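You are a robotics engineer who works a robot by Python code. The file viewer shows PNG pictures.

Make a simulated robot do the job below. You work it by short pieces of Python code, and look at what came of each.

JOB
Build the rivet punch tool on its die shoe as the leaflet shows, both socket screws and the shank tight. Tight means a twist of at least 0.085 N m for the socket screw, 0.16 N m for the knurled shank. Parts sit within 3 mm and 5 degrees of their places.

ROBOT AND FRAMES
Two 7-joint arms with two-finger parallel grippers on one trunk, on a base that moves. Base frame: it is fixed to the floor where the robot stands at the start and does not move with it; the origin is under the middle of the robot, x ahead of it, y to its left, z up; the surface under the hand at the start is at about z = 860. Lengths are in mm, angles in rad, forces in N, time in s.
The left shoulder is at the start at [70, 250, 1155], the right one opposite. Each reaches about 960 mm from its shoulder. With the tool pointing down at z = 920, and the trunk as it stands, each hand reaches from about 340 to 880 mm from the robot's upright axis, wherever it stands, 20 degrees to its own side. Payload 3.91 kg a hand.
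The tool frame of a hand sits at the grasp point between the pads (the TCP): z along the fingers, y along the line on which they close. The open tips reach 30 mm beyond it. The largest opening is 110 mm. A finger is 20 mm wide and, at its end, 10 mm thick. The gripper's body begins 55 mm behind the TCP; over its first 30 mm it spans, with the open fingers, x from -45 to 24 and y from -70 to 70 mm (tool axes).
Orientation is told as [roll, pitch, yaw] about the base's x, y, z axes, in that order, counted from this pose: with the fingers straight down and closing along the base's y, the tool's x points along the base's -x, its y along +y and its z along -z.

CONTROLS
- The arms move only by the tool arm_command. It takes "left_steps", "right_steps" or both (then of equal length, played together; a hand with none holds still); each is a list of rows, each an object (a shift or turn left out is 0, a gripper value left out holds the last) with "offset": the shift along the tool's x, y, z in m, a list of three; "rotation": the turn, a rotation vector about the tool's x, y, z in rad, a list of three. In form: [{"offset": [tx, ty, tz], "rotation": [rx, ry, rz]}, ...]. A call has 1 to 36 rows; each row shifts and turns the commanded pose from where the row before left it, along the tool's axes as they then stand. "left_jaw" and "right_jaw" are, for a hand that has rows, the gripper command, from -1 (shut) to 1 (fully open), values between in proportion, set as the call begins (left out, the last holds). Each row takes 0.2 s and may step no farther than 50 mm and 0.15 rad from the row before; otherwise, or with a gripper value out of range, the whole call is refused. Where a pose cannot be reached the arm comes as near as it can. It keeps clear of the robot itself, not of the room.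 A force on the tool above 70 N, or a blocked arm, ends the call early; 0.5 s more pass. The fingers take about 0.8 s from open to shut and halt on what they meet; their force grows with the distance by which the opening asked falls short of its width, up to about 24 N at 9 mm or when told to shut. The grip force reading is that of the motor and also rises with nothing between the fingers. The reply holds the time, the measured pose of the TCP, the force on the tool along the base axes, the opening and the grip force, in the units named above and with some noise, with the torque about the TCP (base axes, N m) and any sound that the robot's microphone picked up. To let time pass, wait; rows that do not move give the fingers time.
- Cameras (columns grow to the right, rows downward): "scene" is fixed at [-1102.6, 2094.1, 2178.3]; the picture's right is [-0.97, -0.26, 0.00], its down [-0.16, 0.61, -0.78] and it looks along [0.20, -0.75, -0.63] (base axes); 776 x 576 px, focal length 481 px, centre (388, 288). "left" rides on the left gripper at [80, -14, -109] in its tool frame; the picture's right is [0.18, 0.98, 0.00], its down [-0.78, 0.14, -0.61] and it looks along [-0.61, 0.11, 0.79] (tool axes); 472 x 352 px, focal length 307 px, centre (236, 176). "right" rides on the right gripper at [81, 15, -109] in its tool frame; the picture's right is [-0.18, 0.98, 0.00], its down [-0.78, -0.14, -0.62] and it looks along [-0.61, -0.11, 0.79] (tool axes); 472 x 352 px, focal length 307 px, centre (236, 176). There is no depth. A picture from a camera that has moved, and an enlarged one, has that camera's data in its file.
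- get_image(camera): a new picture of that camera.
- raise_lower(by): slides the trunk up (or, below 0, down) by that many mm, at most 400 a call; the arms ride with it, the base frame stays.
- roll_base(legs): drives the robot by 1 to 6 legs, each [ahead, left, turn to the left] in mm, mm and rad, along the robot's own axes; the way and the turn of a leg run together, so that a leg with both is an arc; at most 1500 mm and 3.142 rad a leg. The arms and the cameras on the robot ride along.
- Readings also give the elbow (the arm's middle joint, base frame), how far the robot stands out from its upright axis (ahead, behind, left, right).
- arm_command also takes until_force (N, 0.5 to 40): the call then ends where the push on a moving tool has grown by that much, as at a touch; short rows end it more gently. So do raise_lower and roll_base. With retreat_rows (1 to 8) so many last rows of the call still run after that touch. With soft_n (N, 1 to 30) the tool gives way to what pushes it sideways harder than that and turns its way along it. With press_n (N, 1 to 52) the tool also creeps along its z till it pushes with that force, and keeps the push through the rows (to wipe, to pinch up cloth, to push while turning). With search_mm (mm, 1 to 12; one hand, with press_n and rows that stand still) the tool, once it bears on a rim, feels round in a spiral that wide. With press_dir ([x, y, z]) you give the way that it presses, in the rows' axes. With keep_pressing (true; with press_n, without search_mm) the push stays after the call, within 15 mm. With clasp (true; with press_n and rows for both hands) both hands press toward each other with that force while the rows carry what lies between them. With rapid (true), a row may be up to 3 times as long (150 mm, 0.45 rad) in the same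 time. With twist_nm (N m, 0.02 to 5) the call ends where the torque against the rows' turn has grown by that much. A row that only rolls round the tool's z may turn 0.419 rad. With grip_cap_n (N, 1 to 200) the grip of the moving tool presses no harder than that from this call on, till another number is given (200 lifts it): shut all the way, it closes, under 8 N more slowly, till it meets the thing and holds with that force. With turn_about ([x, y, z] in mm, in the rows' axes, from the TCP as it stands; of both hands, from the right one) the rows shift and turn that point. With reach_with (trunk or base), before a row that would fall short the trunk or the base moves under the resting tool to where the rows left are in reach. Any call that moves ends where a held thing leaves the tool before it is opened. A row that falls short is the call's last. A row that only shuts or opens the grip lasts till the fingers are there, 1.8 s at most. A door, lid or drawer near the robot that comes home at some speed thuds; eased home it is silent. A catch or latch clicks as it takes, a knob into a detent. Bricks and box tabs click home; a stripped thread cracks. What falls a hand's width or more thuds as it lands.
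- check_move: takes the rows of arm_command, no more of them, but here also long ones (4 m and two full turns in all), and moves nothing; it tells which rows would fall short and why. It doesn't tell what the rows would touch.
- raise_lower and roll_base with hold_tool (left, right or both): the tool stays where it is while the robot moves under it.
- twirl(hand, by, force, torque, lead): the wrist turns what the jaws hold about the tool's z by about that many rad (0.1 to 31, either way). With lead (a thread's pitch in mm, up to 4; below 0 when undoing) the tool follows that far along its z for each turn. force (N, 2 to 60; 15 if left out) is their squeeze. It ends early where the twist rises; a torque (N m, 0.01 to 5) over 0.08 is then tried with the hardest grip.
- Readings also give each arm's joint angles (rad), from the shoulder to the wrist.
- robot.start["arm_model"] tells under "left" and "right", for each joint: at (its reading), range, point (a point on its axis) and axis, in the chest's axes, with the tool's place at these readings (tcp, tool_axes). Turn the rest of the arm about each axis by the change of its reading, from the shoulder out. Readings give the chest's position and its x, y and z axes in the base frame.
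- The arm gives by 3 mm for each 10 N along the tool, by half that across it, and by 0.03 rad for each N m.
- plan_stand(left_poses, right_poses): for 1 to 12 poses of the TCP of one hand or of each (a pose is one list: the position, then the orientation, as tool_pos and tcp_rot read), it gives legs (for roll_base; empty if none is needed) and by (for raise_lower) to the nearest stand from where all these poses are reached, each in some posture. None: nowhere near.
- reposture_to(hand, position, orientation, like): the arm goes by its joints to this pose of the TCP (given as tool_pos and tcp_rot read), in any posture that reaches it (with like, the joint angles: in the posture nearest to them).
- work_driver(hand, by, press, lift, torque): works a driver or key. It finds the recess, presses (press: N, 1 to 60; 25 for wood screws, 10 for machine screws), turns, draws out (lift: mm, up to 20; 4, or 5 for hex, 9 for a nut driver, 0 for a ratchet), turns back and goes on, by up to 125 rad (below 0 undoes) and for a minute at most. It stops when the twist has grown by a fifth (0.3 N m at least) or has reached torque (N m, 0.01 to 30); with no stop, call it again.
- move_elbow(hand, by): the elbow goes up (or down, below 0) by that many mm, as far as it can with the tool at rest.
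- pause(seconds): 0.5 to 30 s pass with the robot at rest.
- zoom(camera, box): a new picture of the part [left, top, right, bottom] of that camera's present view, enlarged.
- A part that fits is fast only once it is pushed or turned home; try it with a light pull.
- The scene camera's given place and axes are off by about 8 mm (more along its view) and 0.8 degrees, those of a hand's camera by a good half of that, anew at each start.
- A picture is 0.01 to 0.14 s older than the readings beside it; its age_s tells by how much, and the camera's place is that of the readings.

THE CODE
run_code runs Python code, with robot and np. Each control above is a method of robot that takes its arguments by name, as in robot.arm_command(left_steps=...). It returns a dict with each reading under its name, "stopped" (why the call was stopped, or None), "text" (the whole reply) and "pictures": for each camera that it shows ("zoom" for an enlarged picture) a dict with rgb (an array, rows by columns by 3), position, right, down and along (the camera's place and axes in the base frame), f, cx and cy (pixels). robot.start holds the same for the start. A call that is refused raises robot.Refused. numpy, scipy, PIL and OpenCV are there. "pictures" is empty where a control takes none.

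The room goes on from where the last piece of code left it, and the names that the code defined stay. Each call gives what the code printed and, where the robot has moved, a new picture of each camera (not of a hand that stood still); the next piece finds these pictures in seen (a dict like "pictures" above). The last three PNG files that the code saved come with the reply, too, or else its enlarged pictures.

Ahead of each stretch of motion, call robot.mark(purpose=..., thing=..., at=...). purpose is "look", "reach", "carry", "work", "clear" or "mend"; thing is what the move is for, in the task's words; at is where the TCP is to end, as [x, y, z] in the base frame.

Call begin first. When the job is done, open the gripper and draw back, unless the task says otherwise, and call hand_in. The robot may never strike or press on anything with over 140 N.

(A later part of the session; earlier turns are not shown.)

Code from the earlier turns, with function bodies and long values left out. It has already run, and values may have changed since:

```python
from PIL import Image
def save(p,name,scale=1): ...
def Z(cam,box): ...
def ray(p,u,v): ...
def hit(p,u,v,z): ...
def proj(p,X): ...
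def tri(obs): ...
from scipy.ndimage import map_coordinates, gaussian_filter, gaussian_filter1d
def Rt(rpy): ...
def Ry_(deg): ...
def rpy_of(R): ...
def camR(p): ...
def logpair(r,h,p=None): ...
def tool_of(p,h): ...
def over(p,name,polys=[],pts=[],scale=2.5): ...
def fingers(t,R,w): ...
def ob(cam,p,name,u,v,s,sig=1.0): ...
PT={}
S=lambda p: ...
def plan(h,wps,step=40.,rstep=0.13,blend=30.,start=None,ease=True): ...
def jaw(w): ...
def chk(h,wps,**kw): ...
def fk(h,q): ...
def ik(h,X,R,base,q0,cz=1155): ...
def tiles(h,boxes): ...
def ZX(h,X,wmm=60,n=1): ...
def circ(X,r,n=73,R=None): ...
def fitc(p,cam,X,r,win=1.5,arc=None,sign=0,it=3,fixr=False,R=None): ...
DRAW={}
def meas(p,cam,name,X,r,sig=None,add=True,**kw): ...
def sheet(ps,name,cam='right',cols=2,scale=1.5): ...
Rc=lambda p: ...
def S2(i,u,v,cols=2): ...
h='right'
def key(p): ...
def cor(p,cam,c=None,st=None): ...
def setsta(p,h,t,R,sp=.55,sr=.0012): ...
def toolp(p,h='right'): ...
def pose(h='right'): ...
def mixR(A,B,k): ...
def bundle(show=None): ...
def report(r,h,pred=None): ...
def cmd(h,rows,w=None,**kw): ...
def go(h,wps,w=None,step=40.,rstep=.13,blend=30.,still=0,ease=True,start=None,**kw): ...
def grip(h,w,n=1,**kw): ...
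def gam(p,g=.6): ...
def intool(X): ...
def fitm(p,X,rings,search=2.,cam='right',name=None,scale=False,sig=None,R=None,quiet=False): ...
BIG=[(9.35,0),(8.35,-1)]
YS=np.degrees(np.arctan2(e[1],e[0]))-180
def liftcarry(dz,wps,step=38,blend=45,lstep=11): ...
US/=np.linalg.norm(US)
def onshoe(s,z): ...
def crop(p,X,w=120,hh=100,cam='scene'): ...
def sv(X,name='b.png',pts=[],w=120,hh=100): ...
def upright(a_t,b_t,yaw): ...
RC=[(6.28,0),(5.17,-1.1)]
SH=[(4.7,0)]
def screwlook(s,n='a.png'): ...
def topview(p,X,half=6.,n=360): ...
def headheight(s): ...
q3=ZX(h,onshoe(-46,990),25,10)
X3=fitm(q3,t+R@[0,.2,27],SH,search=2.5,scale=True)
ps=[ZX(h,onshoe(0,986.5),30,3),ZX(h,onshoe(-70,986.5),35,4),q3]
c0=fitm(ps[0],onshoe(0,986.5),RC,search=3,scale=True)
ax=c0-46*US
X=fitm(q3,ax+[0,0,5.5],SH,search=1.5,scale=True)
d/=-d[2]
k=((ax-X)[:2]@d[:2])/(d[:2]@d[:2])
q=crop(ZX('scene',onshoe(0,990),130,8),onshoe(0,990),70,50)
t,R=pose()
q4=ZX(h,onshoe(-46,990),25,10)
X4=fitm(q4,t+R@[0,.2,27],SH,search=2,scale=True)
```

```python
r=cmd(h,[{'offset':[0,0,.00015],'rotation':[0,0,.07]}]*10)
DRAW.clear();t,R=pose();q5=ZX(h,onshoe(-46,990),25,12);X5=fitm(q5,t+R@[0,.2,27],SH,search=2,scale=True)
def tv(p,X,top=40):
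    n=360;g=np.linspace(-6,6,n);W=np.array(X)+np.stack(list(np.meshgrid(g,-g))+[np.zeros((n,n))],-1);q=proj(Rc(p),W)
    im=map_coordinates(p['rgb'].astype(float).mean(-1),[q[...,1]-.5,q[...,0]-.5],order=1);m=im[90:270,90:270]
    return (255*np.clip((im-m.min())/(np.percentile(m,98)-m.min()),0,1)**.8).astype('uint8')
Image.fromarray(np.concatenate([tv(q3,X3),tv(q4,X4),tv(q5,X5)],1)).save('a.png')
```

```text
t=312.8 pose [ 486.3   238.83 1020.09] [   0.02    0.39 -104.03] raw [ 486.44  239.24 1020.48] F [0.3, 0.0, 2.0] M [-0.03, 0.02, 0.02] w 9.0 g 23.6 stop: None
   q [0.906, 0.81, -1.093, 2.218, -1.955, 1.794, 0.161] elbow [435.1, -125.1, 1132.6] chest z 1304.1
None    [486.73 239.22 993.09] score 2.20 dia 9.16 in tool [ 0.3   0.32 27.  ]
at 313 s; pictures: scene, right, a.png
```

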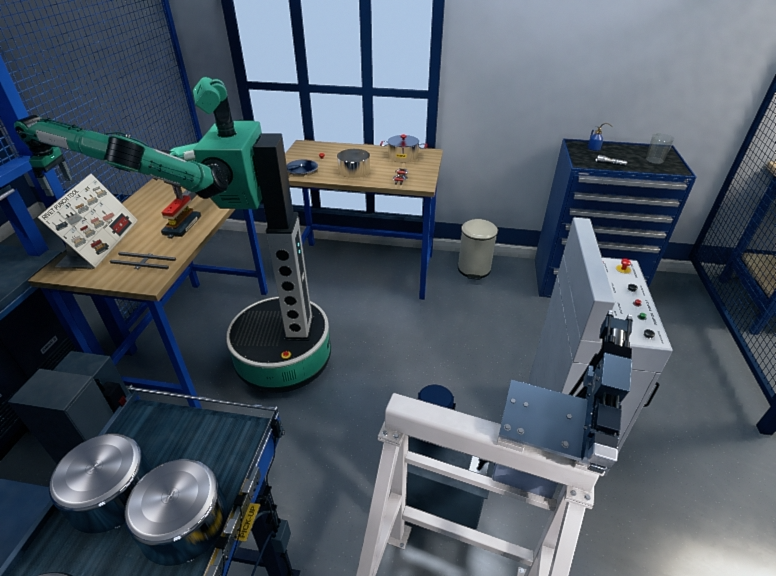

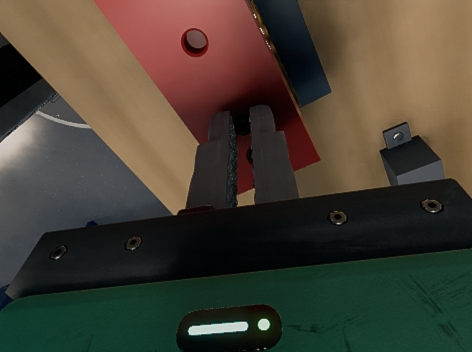

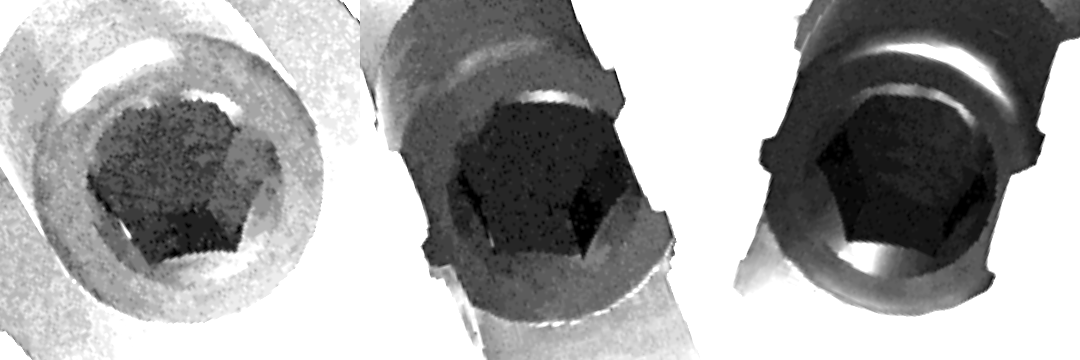

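```python
bundle(['shank'])
robot.mark(purpose='clear',thing='second socket screw',at=[486,239,1050])
r=grip(h,46)
t,R=pose();X=PT['shank']
robot.mark(purpose='reach',thing='knurled shank',at=[float(X[0]),float(X[1]),951])
r=go(h,[((t[0],t[1],1060),R),((X[0],X[1],1045),Ry_(YS)),((X[0],X[1],990),Ry_(YS))],blend=22,still=2)
DRAW.clear();v52=ZX(h,X-[0,0,15],60,3)
KN=[(11.1,0)]
a=fitm(v52,X,KN,search=4,scale=True,name='shank');fitm(v52,np.r_[a[:2],905],[(14,0,[(20,170)])],search=1.5,scale=True)
sheet([v52],'a.png')
```

```text
right [-2.39  5.7  -1.11] [-0.18 -0.56  0.16] sd [0.25 0.31 0.45] [0.05 0.05 0.05] cost 113.2 dof 223
shank [616.73 -94.58 945.87] sd [0.26 0.52 0.67] res s0.7 r0.7 r0.1
t=313.6 pose [ 485.84  238.92 1020.  ] [  -0.04    0.35 -104.09] raw [ 485.22  239.03 1019.87] F [-0.2, 1.3, 0.1] M [0.01, -0.03, -0.01] w 45.5 g 0.1 stop: None
   q [0.904, 0.808, -1.093, 2.218, -1.955, 1.794, 0.162] elbow [433.8, -124.0, 1133.9] chest z 1304.0
t=317.4 pose [616.34 -95.27 989.26] [  0.16  -0.14 -85.15] raw [616.19 -95.55 988.96] F [-0.6, -0.3, -0.9] M [0.0, -0.02, 0.0] w 45.5 g 0.1 stop: None
   q [0.799, 1.412, -1.033, 1.763, -1.73, 1.367, -1.087] elbow [297.1, -272.3, 1256.0] chest z 1304.7
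shank   [616.68 -95.12 945.87] score 2.65 dia 22.30 in tool [ 0.23  0.24 43.39]
None    [616.65 -94.83 905.  ] score 1.35 dia 27.42 in tool [ 0.62  0.12 84.25]
at 317 s; pictures: scene, right, a.png
```

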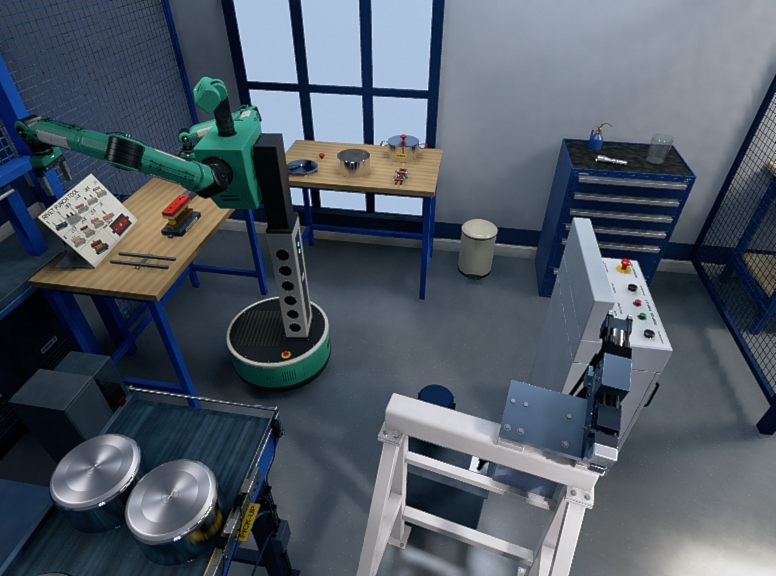

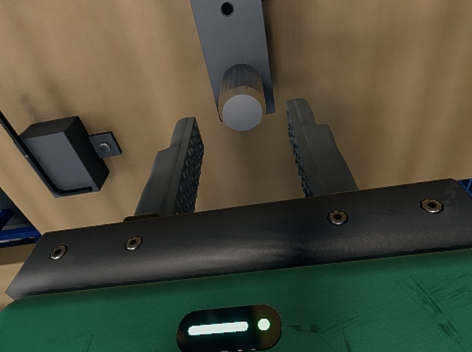

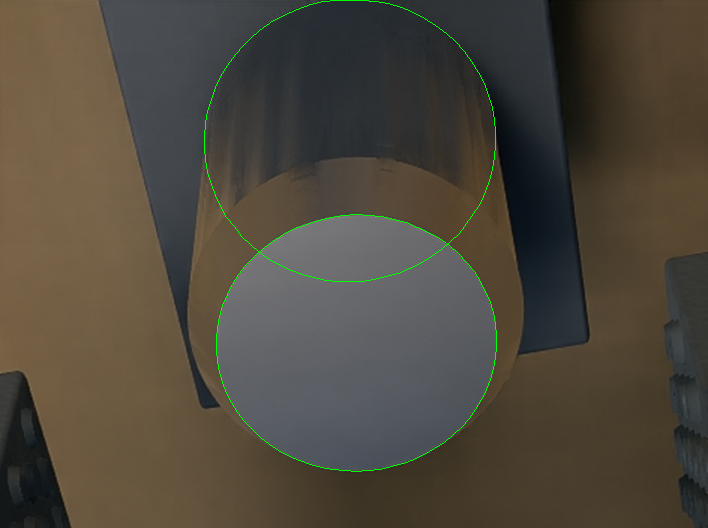

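```python
KN=[(11.15,0)];R=Ry_(YS);X=a-R@np.array([0,.25,0])
r=go(h,[((X[0],X[1],948),R)],w=40,step=18,still=1)
DRAW.clear();v53=ZX(h,a-[0,0,10],55,2);a=fitm(v53,PT['shank'],KN,search=3,scale=True,name='shank');c=intool(a)
if abs(c[0])>.8 or abs(c[1]-.25)>1:
    r=cmd(h,[{'offset':[float(c[0])/1000,float(c[1]-.25)/1000,0],'rotation':[0,0,0]}])
r=grip(h,0)
X=onshoe(0,986.5);t,R=pose()
if r['right_grasp_force']>18 and 23<r['right_width']<30:
    robot.mark(purpose='carry',thing='knurled shank',at=[float(X[0]),float(X[1]),1035])
    r=liftcarry(22,[((t[0],t[1],1060),Ry_(YS)),((X[0],X[1],1095),Ry_(YS)),((X[0],X[1],1070),Ry_(YS))])
    DRAW.clear();t,R=pose()
    v54=[ZX(h,X+[0,0,8],38,3),ZX(h,t+R@[0,0,15],55,3),ZX(h,onshoe(46,990),35,4)]
    b=fitm(v54[0],X,[(6.28,0,[(-10,200)]),(5.17,-1.1,[(-10,200)])],search=3,name='cen');a=fitm(v54[1],t+R@[0,.3,c[2]],KN,search=2,scale=True);bb=fitm(v54[0],a+R@[0,0,40.9],[(13.7,0,[(30,160)])],search=1.5)
    sl=fitm(v54[2],b+46*US+[0,0,5.5],[(4.8,0)],search=1.2,scale=True)
    sheet([gam(p) for p in v54],'a.png');s54=sv(X+[0,0,25],pts=[t+R@[0,0,z] for z in (43,53)]+[X],w=100,hh=80)
```

```text
t=318.5 pose [616.93 -94.44 947.56] [ -0.15   0.36 -84.62] raw [617.15 -94.11 947.35] F [-0.7, -0.7, -0.8] M [0.01, 0.03, 0.03] w 39.6 g 0.1 stop: None
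   q [0.749, 1.375, -1.059, 1.716, -1.754, 1.293, -1.108] elbow [302.6, -264.6, 1241.4] chest z 1304.7
shank   [616.97 -94.21 945.87] score 2.50 dia 21.98 in tool [0.21 0.06 1.69]
t=319.3 pose [616.95 -94.07 947.55] [ -0.2    0.41 -84.57] raw [616.98 -93.65 947.55] F [-0.4, 0.9, 0.6] M [0.0, 0.0, 0.0] w 26.4 g 24.0 stop: None
   q [0.75, 1.375, -1.059, 1.716, -1.754, 1.295, -1.108] elbow [302.6, -264.6, 1241.4] chest z 1304.7
t=324.0 pose [ 484.    287.18 1068.44] [  0.2   -0.23 -84.96] raw [ 484.    287.18 1068.44] F [-0.3, 0.0, -1.3] M [0.01, 0.0, -0.01] w 26.4 g 23.9 stop: None
   q [1.215, 0.716, -1.306, 2.19, -1.782, 1.747, -0.005] elbow [488.5, -79.0, 1201.1] chest z 1303.9
cen     [483.28 283.99 986.5 ] score 2.29 dia 12.56 in tool [-2.78 -1.29 81.95]
None    [ 484.36  286.32 1066.75] score 2.53 dia 22.18 in tool [-0.88  0.28  1.7 ]
None    [ 484.67  286.35 1025.85] score 3.16 dia 27.40 in tool [-0.71  0.44 42.6 ]
None    [479.59 329.8  992.  ] score 3.42 dia 9.73 in tool [43.15 -0.92 76.26]
at 324 s; pictures: scene, right, a.png, b.png
```

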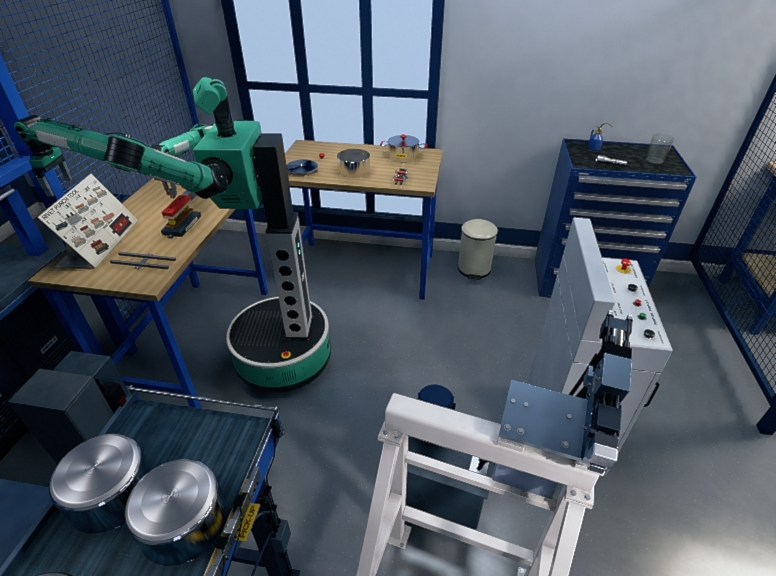

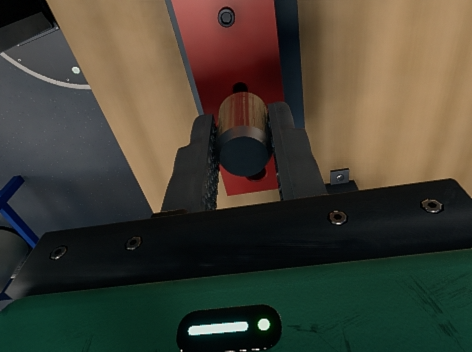

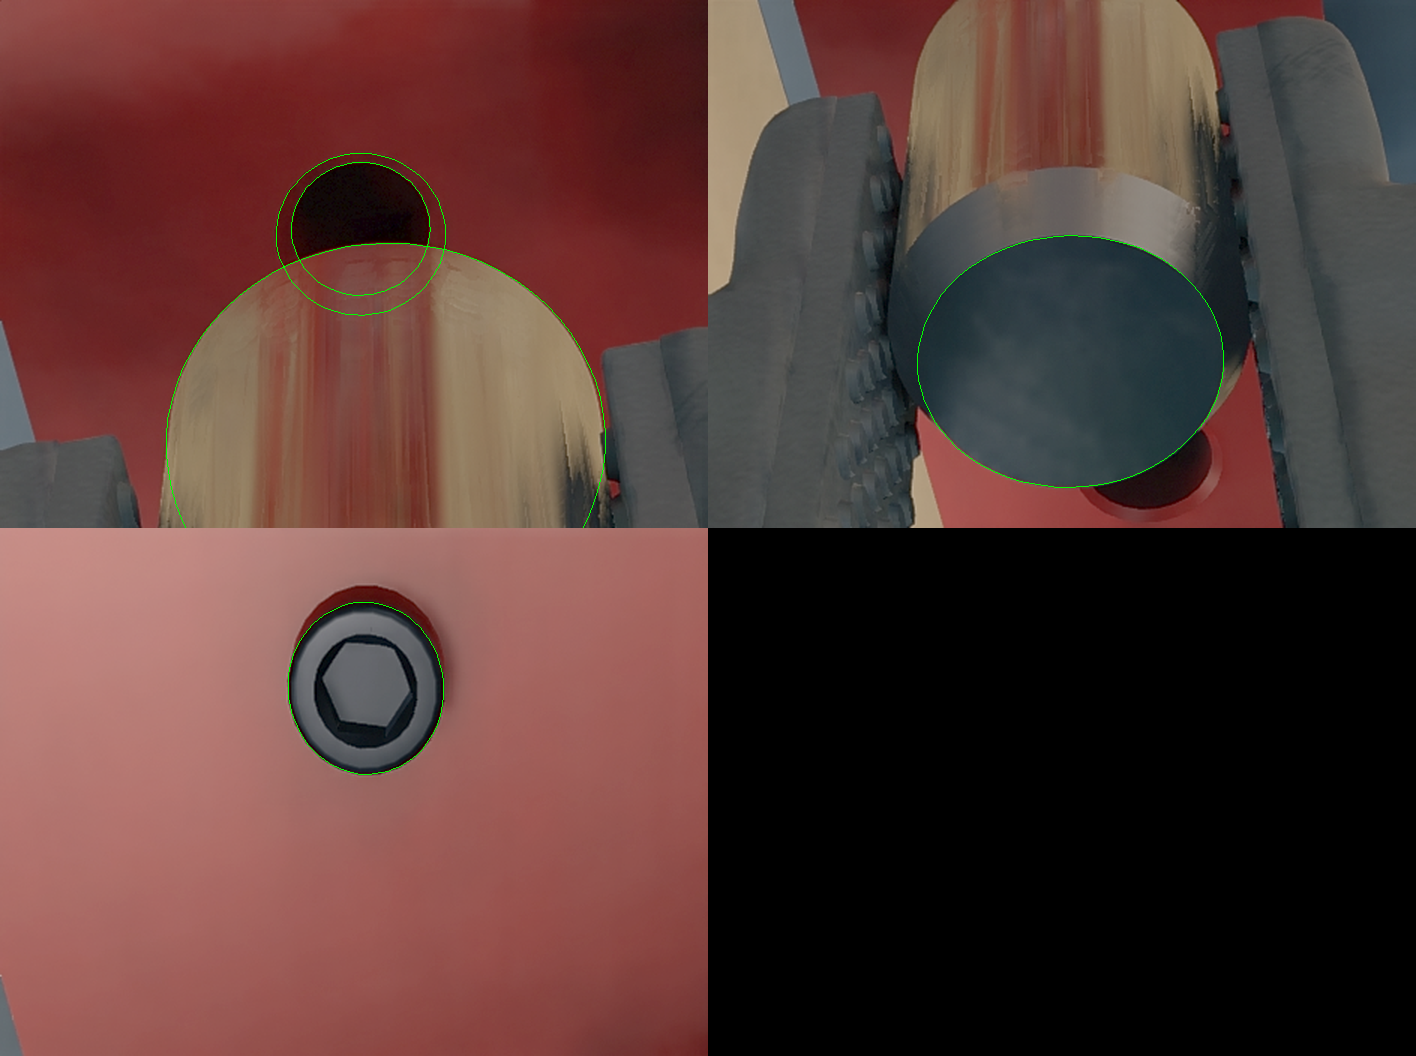

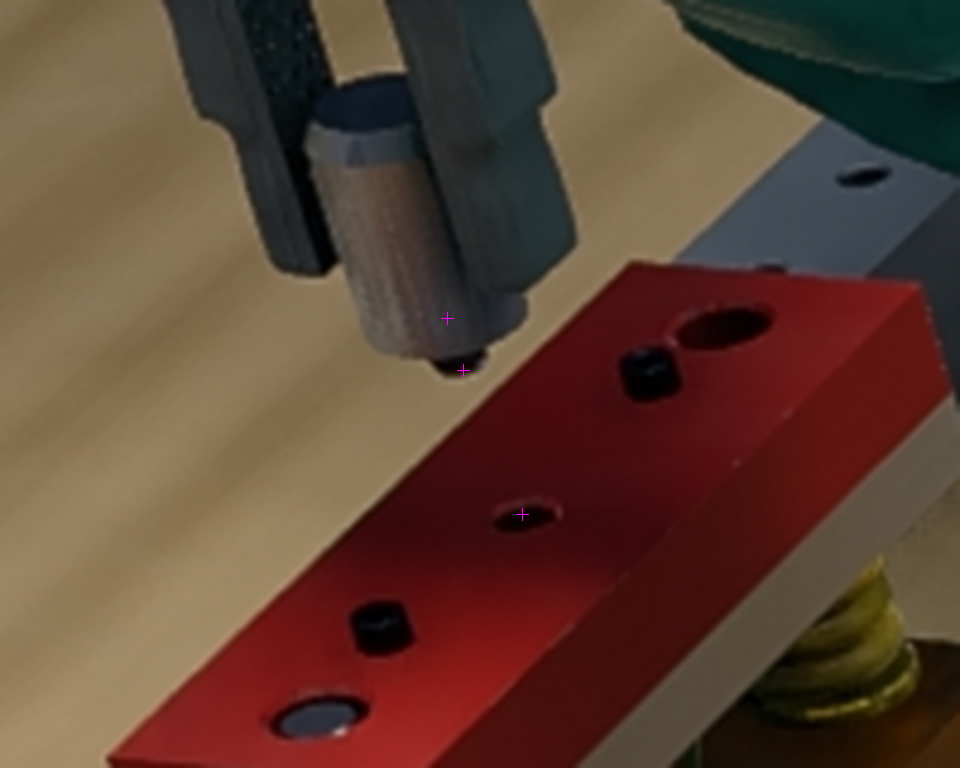

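```python
dsl=sl-b;R=Ry_(YS);o=np.array([-.7,.4,52]);X=b-R@o
r=go(h,[((X[0],X[1],1056),R),((X[0],X[1],1044),R)],step=8,blend=4,still=1)
DRAW.clear();v55=ZX(h,onshoe(46,990),30,4);sl2=fitm(v55,sl,[(4.85,0)],search=2.5,scale=True);b2=sl2-dsl;print('hole in tool',intool(b2))
t,R=pose();X=b2-R@o
if np.linalg.norm((X-t)[:2])<2.5:
    r=go(h,[((X[0],X[1],1041.5),R),((X[0],X[1],1027),R)],step=2.2,blend=1,ease=False,until_force=6)
    v56=ZX(h,onshoe(46,990),30,4);sl3=fitm(v56,sl,[(4.85,0)],search=2.5,scale=True);print('hole in tool',intool(sl3-dsl))
    t,R=pose();v57=ZX(h,t+R@[0,0,15],60,2);a=fitm(v57,t+R@[0,.3,c[2]],KN,search=2,scale=True)
    sheet([v55,v56,v57],'a.png',scale=1);s56=sv(onshoe(0,1000),w=100,hh=80)
```

```text
t=325.5 pose [ 483.12  283.8  1044.37] [ -0.     0.15 -85.04] raw [ 483.28  283.33 1044.58] F [0.3, 0.3, -2.2] M [0.01, 0.0, 0.02] w 26.4 g 24.4 stop: None
   q [1.173, 0.735, -1.328, 2.187, -1.834, 1.707, -0.028] elbow [477.4, -89.7, 1190.9] chest z 1303.9
None    [479.01 331.16 992.  ] score 3.48 dia 9.71 in tool [47.41  0.01 52.49]
hole in tool [ 1.44 -0.29 57.88]
t=327.6 pose [ 482.16  286.62 1034.3 ] [  0.04   0.31 -85.11] raw [ 482.16  286.62 1034.3 ] F [1.6, 2.0, 0.0] M [0.05, 0.07, 0.0] w 26.4 g 23.6 stop: stopped in row 8 (right hand): the force on the tool changed by as much as was asked; the commanded pose now lies on the row's line, as far along as the tool got
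   q [1.155, 0.731, -1.34, 2.182, -1.857, 1.693, -0.028] elbow [480.5, -85.1, 1181.9] chest z 1303.9
   > stopped in row 8 (right hand): the force on the tool changed by as much as was asked; the commanded pose now lies on the row's line, as far along as the tool got
None    [478.97 332.06 992.  ] score 3.41 dia 9.74 in tool [45.31  0.67 42.55]
hole in tool [-0.68  0.44 47.8 ]
None    [ 482.47  285.88 1032.61] score 2.54 dia 22.10 in tool [-0.77  0.24  1.69]
at 328 s; pictures: scene, right, a.png, b.png
```

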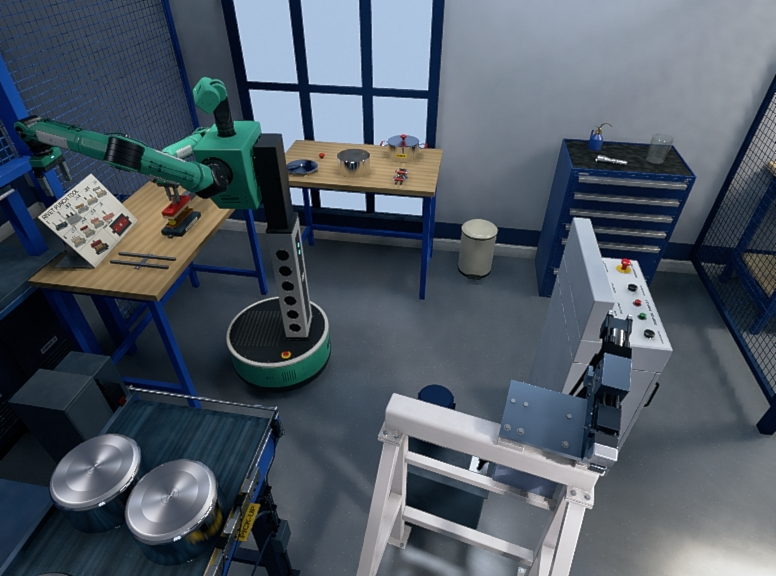

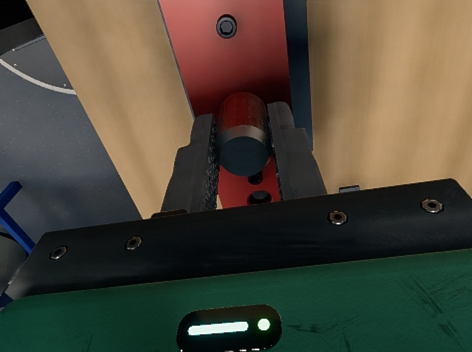

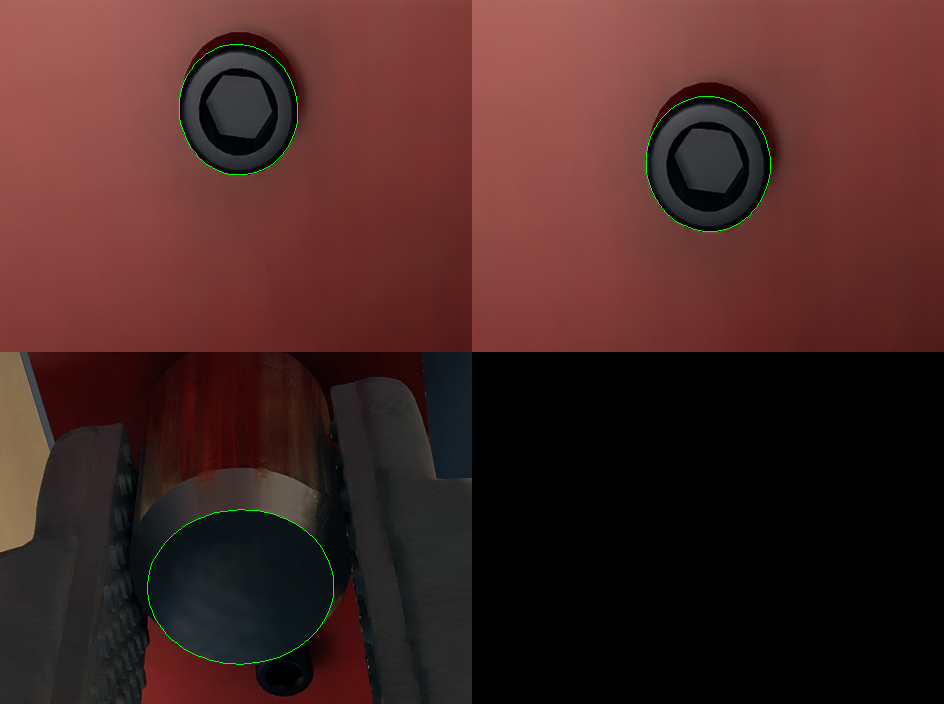

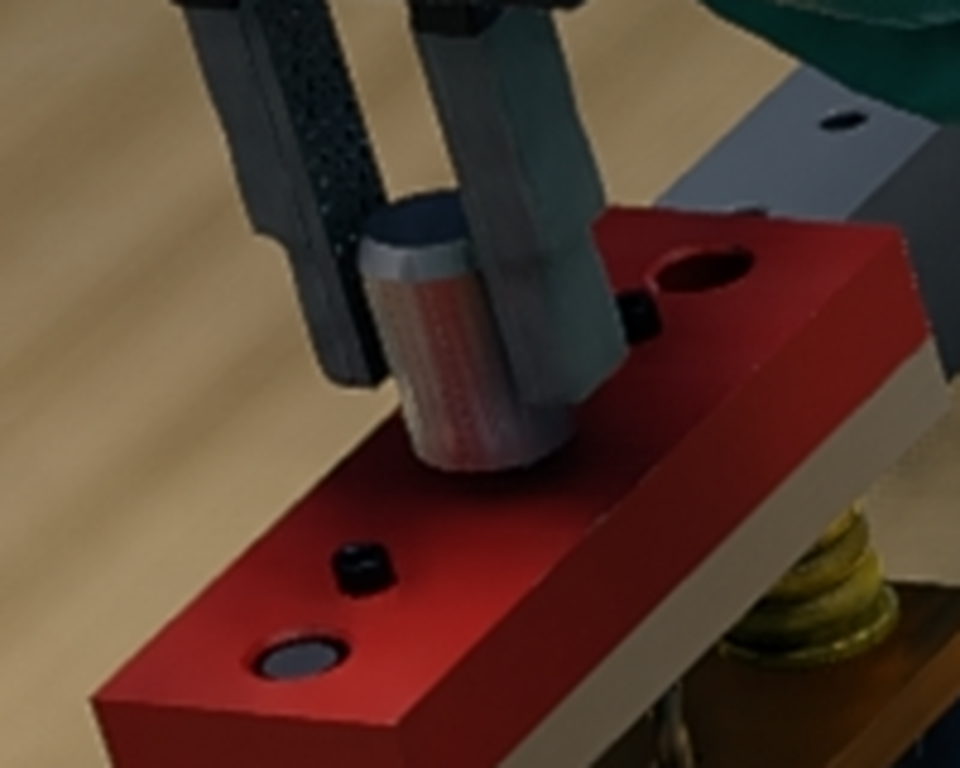

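```python
robot.mark(purpose='work',thing='knurled shank',at=[483,286,1029])
r=report(robot.twirl(hand=h,by=28,force=20,torque=0.25,lead=1.5),h)
DRAW.clear();t,R=pose();v58=ZX(h,t+R@[0,0,15],70,2);a=fitm(v58,t+R@[0,.3,c[2]],KN,search=4,scale=True)
sheet([v58],'a.png',scale=1);s58=sv(onshoe(0,1000),w=100,hh=80)
```

```text
t=373.1 pose [ 482.26  286.12 1030.08] [ -0.07   0.18 -93.79] raw [ 482.26  286.12 1030.08] F [0.7, 0.5, -0.4] M [0.0, -0.03, -0.01] w 41.3 g 0.0 stop: the twist at the wrist rose to the torque asked for
   q [1.084, 0.716, -1.271, 2.175, -1.892, 1.742, 0.105] elbow [473.3, -82.3, 1162.3] chest z 1304.0
   > fingers rolled: 18.553
   > strokes: 9
   > stopped: the twist at the wrist rose to the torque asked for
None    [ 482.4   285.05 1028.39] score 2.67 dia 22.08 in tool [-1.07  0.21  1.69]
at 373 s; pictures: scene, right, a.png, b.png
```

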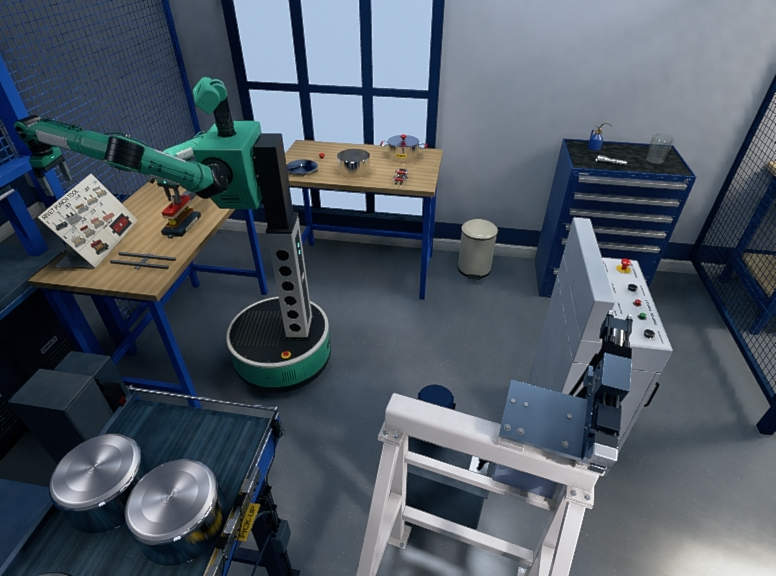

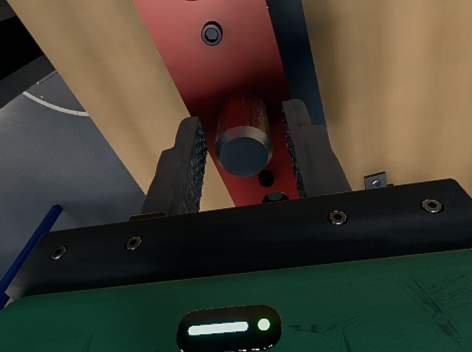

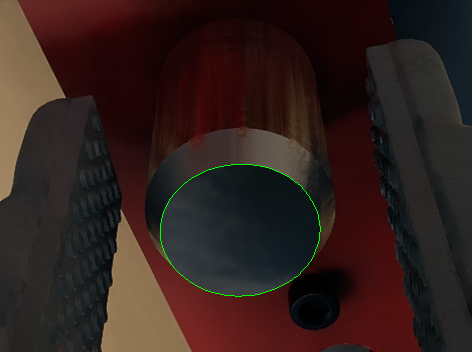

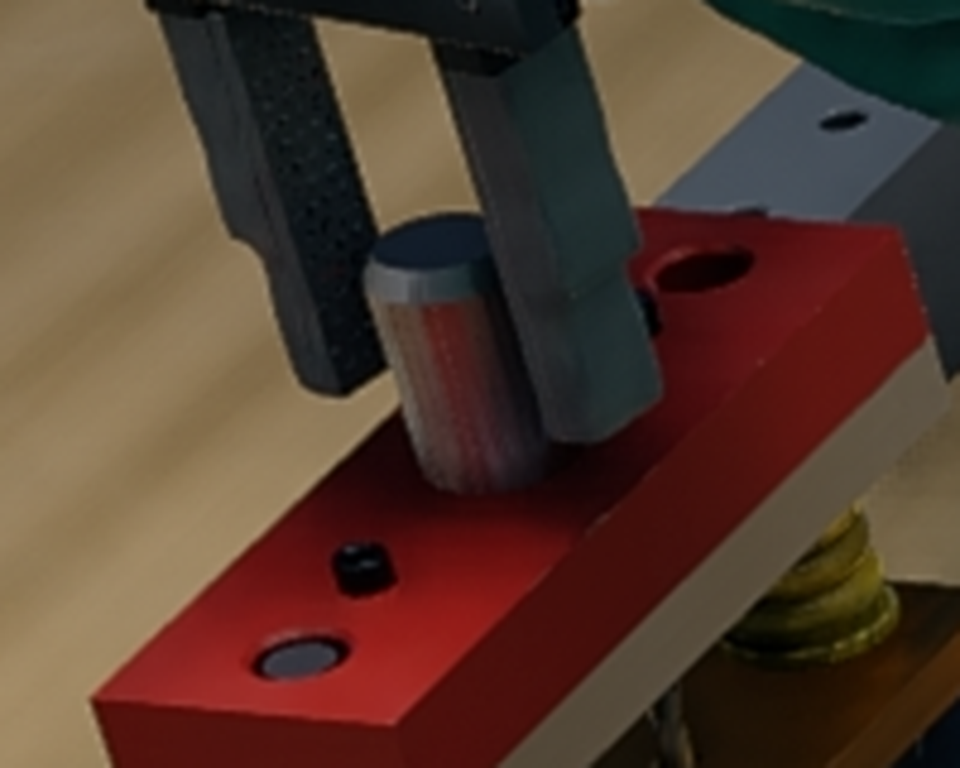

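```python
DRAW.clear();p1=ZX(h,onshoe(46,990),30,4);p2=ZX(h,onshoe(-46,990),30,8);p3=ZX(h,onshoe(0,990),45,8)
s1=fitm(p1,sl,[(4.85,0)],search=2.5,scale=True);s2=fitm(p2,s1-92*US,[(4.8,0)],search=1.2,scale=True);cen=s1-dsl;print('hole',cen,(s1+s2)/2)
for z in (986.5,987.5,988.5): fitm(p3,np.r_[cen[:2],z],[(13.7,0,[(20,160)])],search=1.5)
for z in (1027,1027.5,1028.5): fitm(v58,np.r_[cen[:2],z],KN,search=2,scale=True)
sheet([gam(p) for p in (p1,p2,p3)],'a.png',scale=1)
q=crop(ZX('scene',onshoe(0,995),130,8),onshoe(0,995),70,55)
over(S(q),'b.png',[circ(onshoe(0,986.5),13.7),circ(onshoe(46,986.5),4.85),circ(onshoe(70,986.5),9.35),circ(onshoe(0,1027.5),11.1)],scale=7)
```

```text
None    [478.8  331.04 992.  ] score 3.40 dia 9.74 in tool [44.46 -6.38 38.23]
None    [486.58 239.09 992.  ] score 2.54 dia 9.40 in tool [-46.77   7.47  37.93]
hole [482.48 285.23 986.5 ] [482.69 285.06 992.  ]
None    [482.43 284.95 986.5 ] score 1.75 dia 27.40 in tool [-1.3   0.3  43.58]
None    [482.53 285.35 987.5 ] score 1.69 dia 27.40 in tool [-0.89  0.37 42.58]
None    [482.62 285.74 988.5 ] score 1.60 dia 27.40 in tool [-0.49  0.43 41.58]
None    [ 482.19  284.11 1027.  ] score 2.67 dia 22.35 in tool [-2.02  0.06  3.07]
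None    [ 482.27  284.45 1027.5 ] score 2.67 dia 22.25 in tool [-1.67  0.12  2.58]
None    [ 482.42  285.13 1028.5 ] score 2.68 dia 22.06 in tool [-0.99  0.22  1.58]
at 373 s; pictures: a.png, b.png
```

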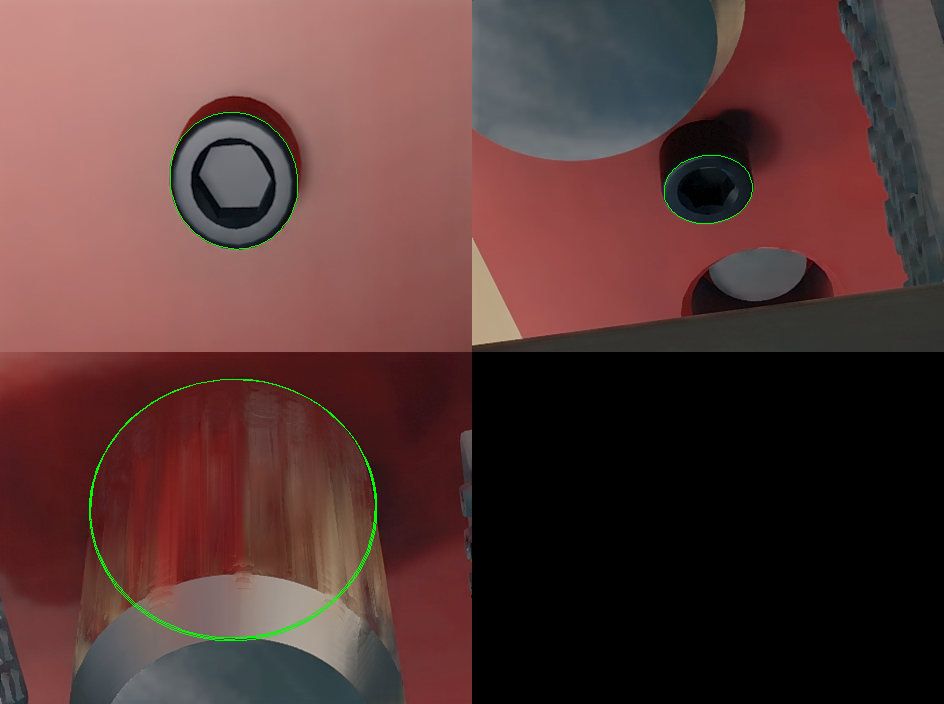

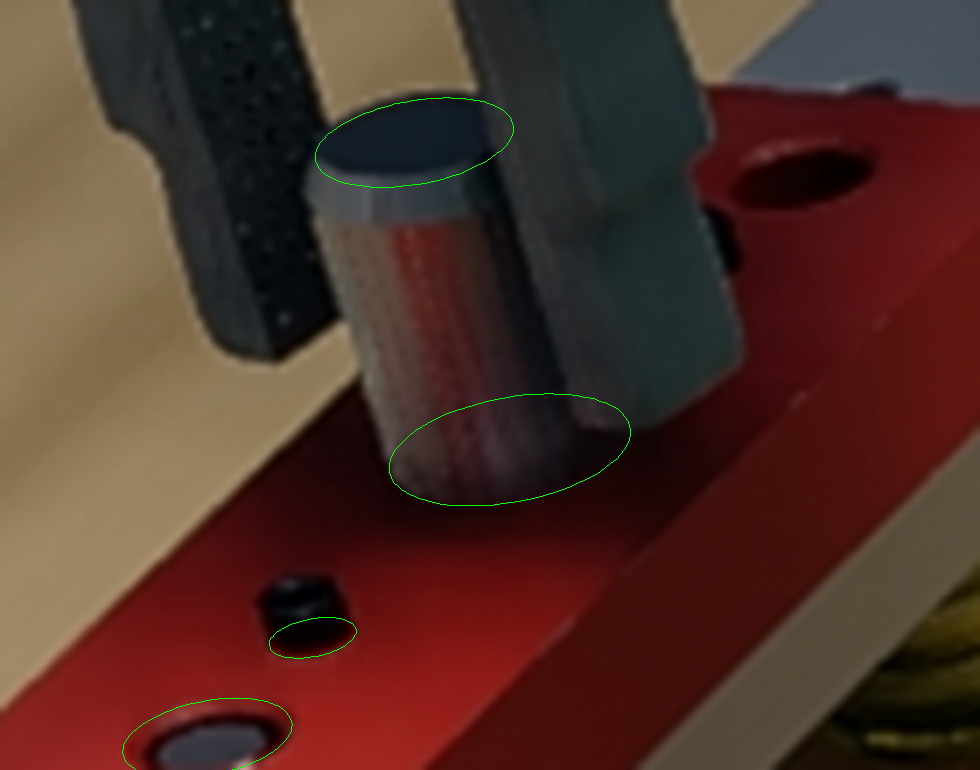

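```python
t,R=pose()
robot.mark(purpose='clear',thing='rivet punch tool',at=[float(t[0]),float(t[1]),1190])
r=go(h,[((t[0],t[1],1190),R)],w=110,step=35,still=1)
q=crop(ZX('scene',onshoe(0,945),130,6),onshoe(0,940),165,135);over(S(gam(q,.8)),'a.png',scale=3.5)
save(ZX(h,onshoe(0,980),300,2),'b.png',2)
save(Z('scene',[30,160,240,305]),'c.png',1.3)
```

```text
t=374.9 pose [ 480.87  285.04 1190.47] [  0.2    0.25 -93.3 ] raw [ 480.43  284.7  1190.62] F [0.5, 0.2, 0.0] M [0.01, -0.02, -0.01] w 109.6 g 0.2 stop: None
   q [1.559, 0.728, -1.325, 2.187, -1.447, 1.765, 0.19] elbow [503.0, -81.3, 1308.3] chest z 1305.1
at 375 s; pictures: scene, right, a.png, b.png, c.png
```

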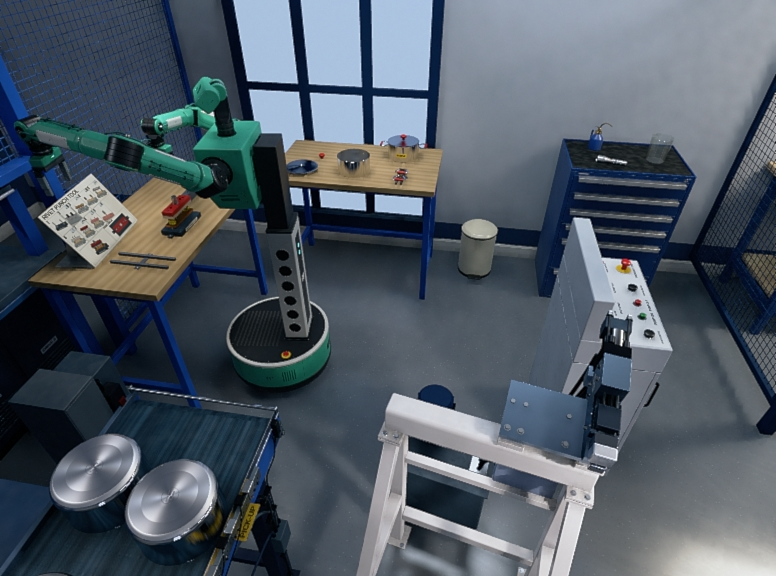

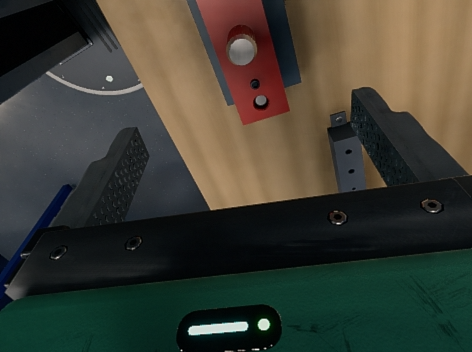

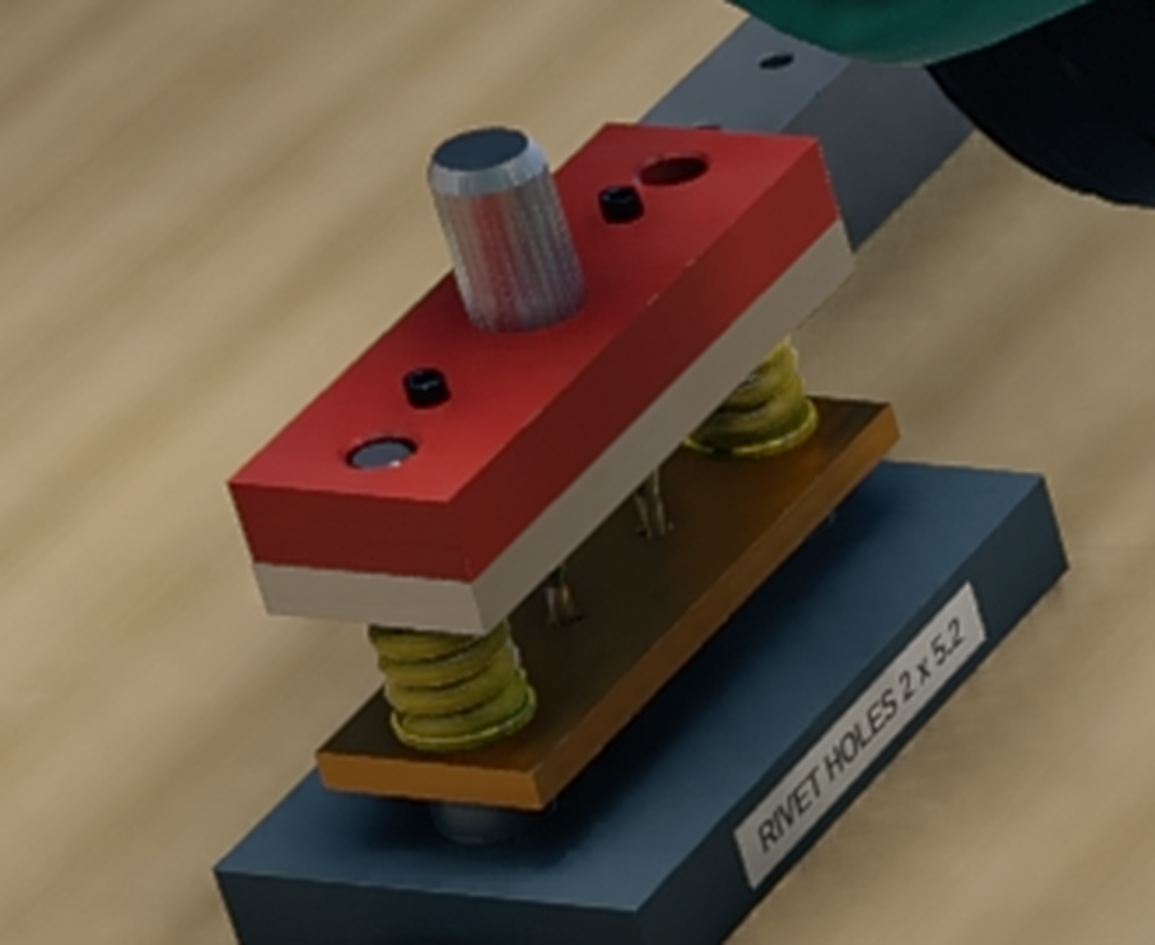

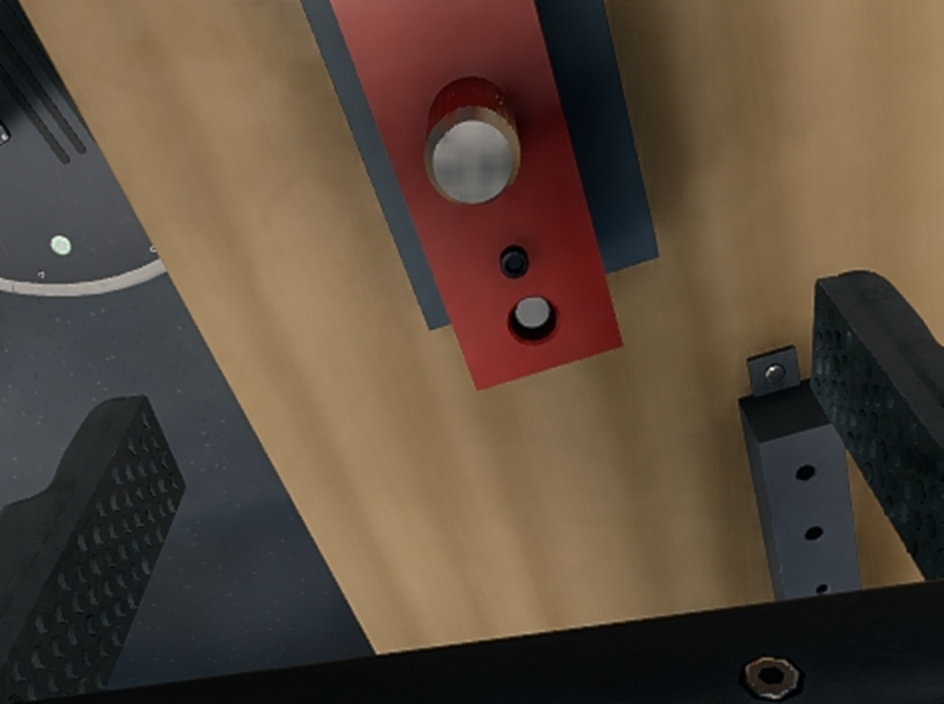

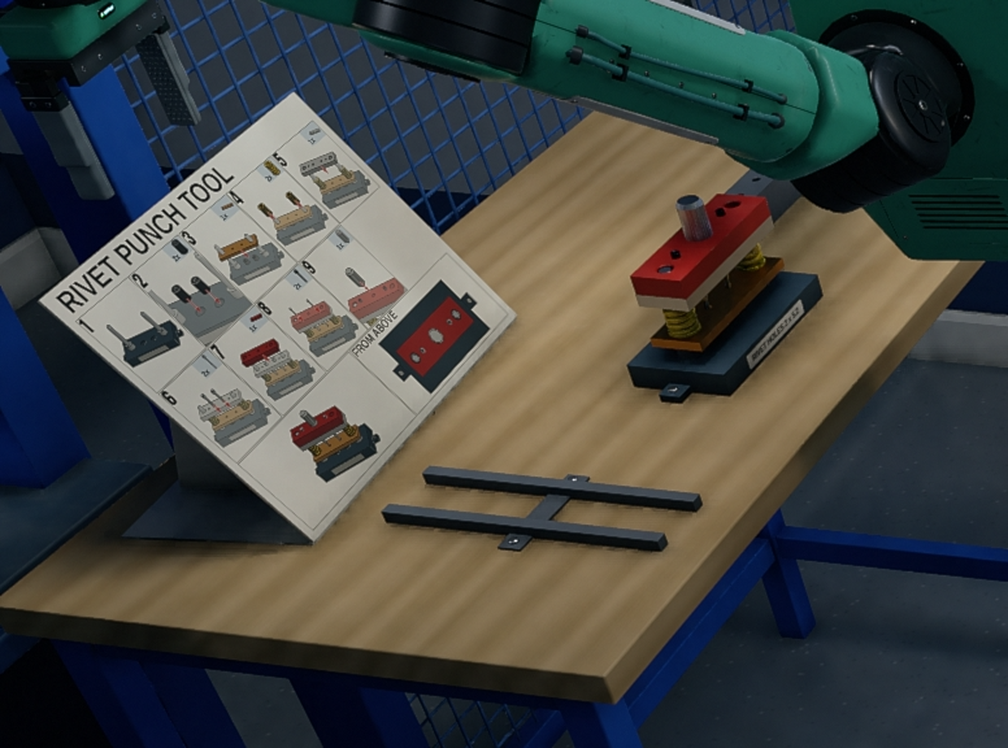

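Request:
hand_in()

```text
Handed in.
```

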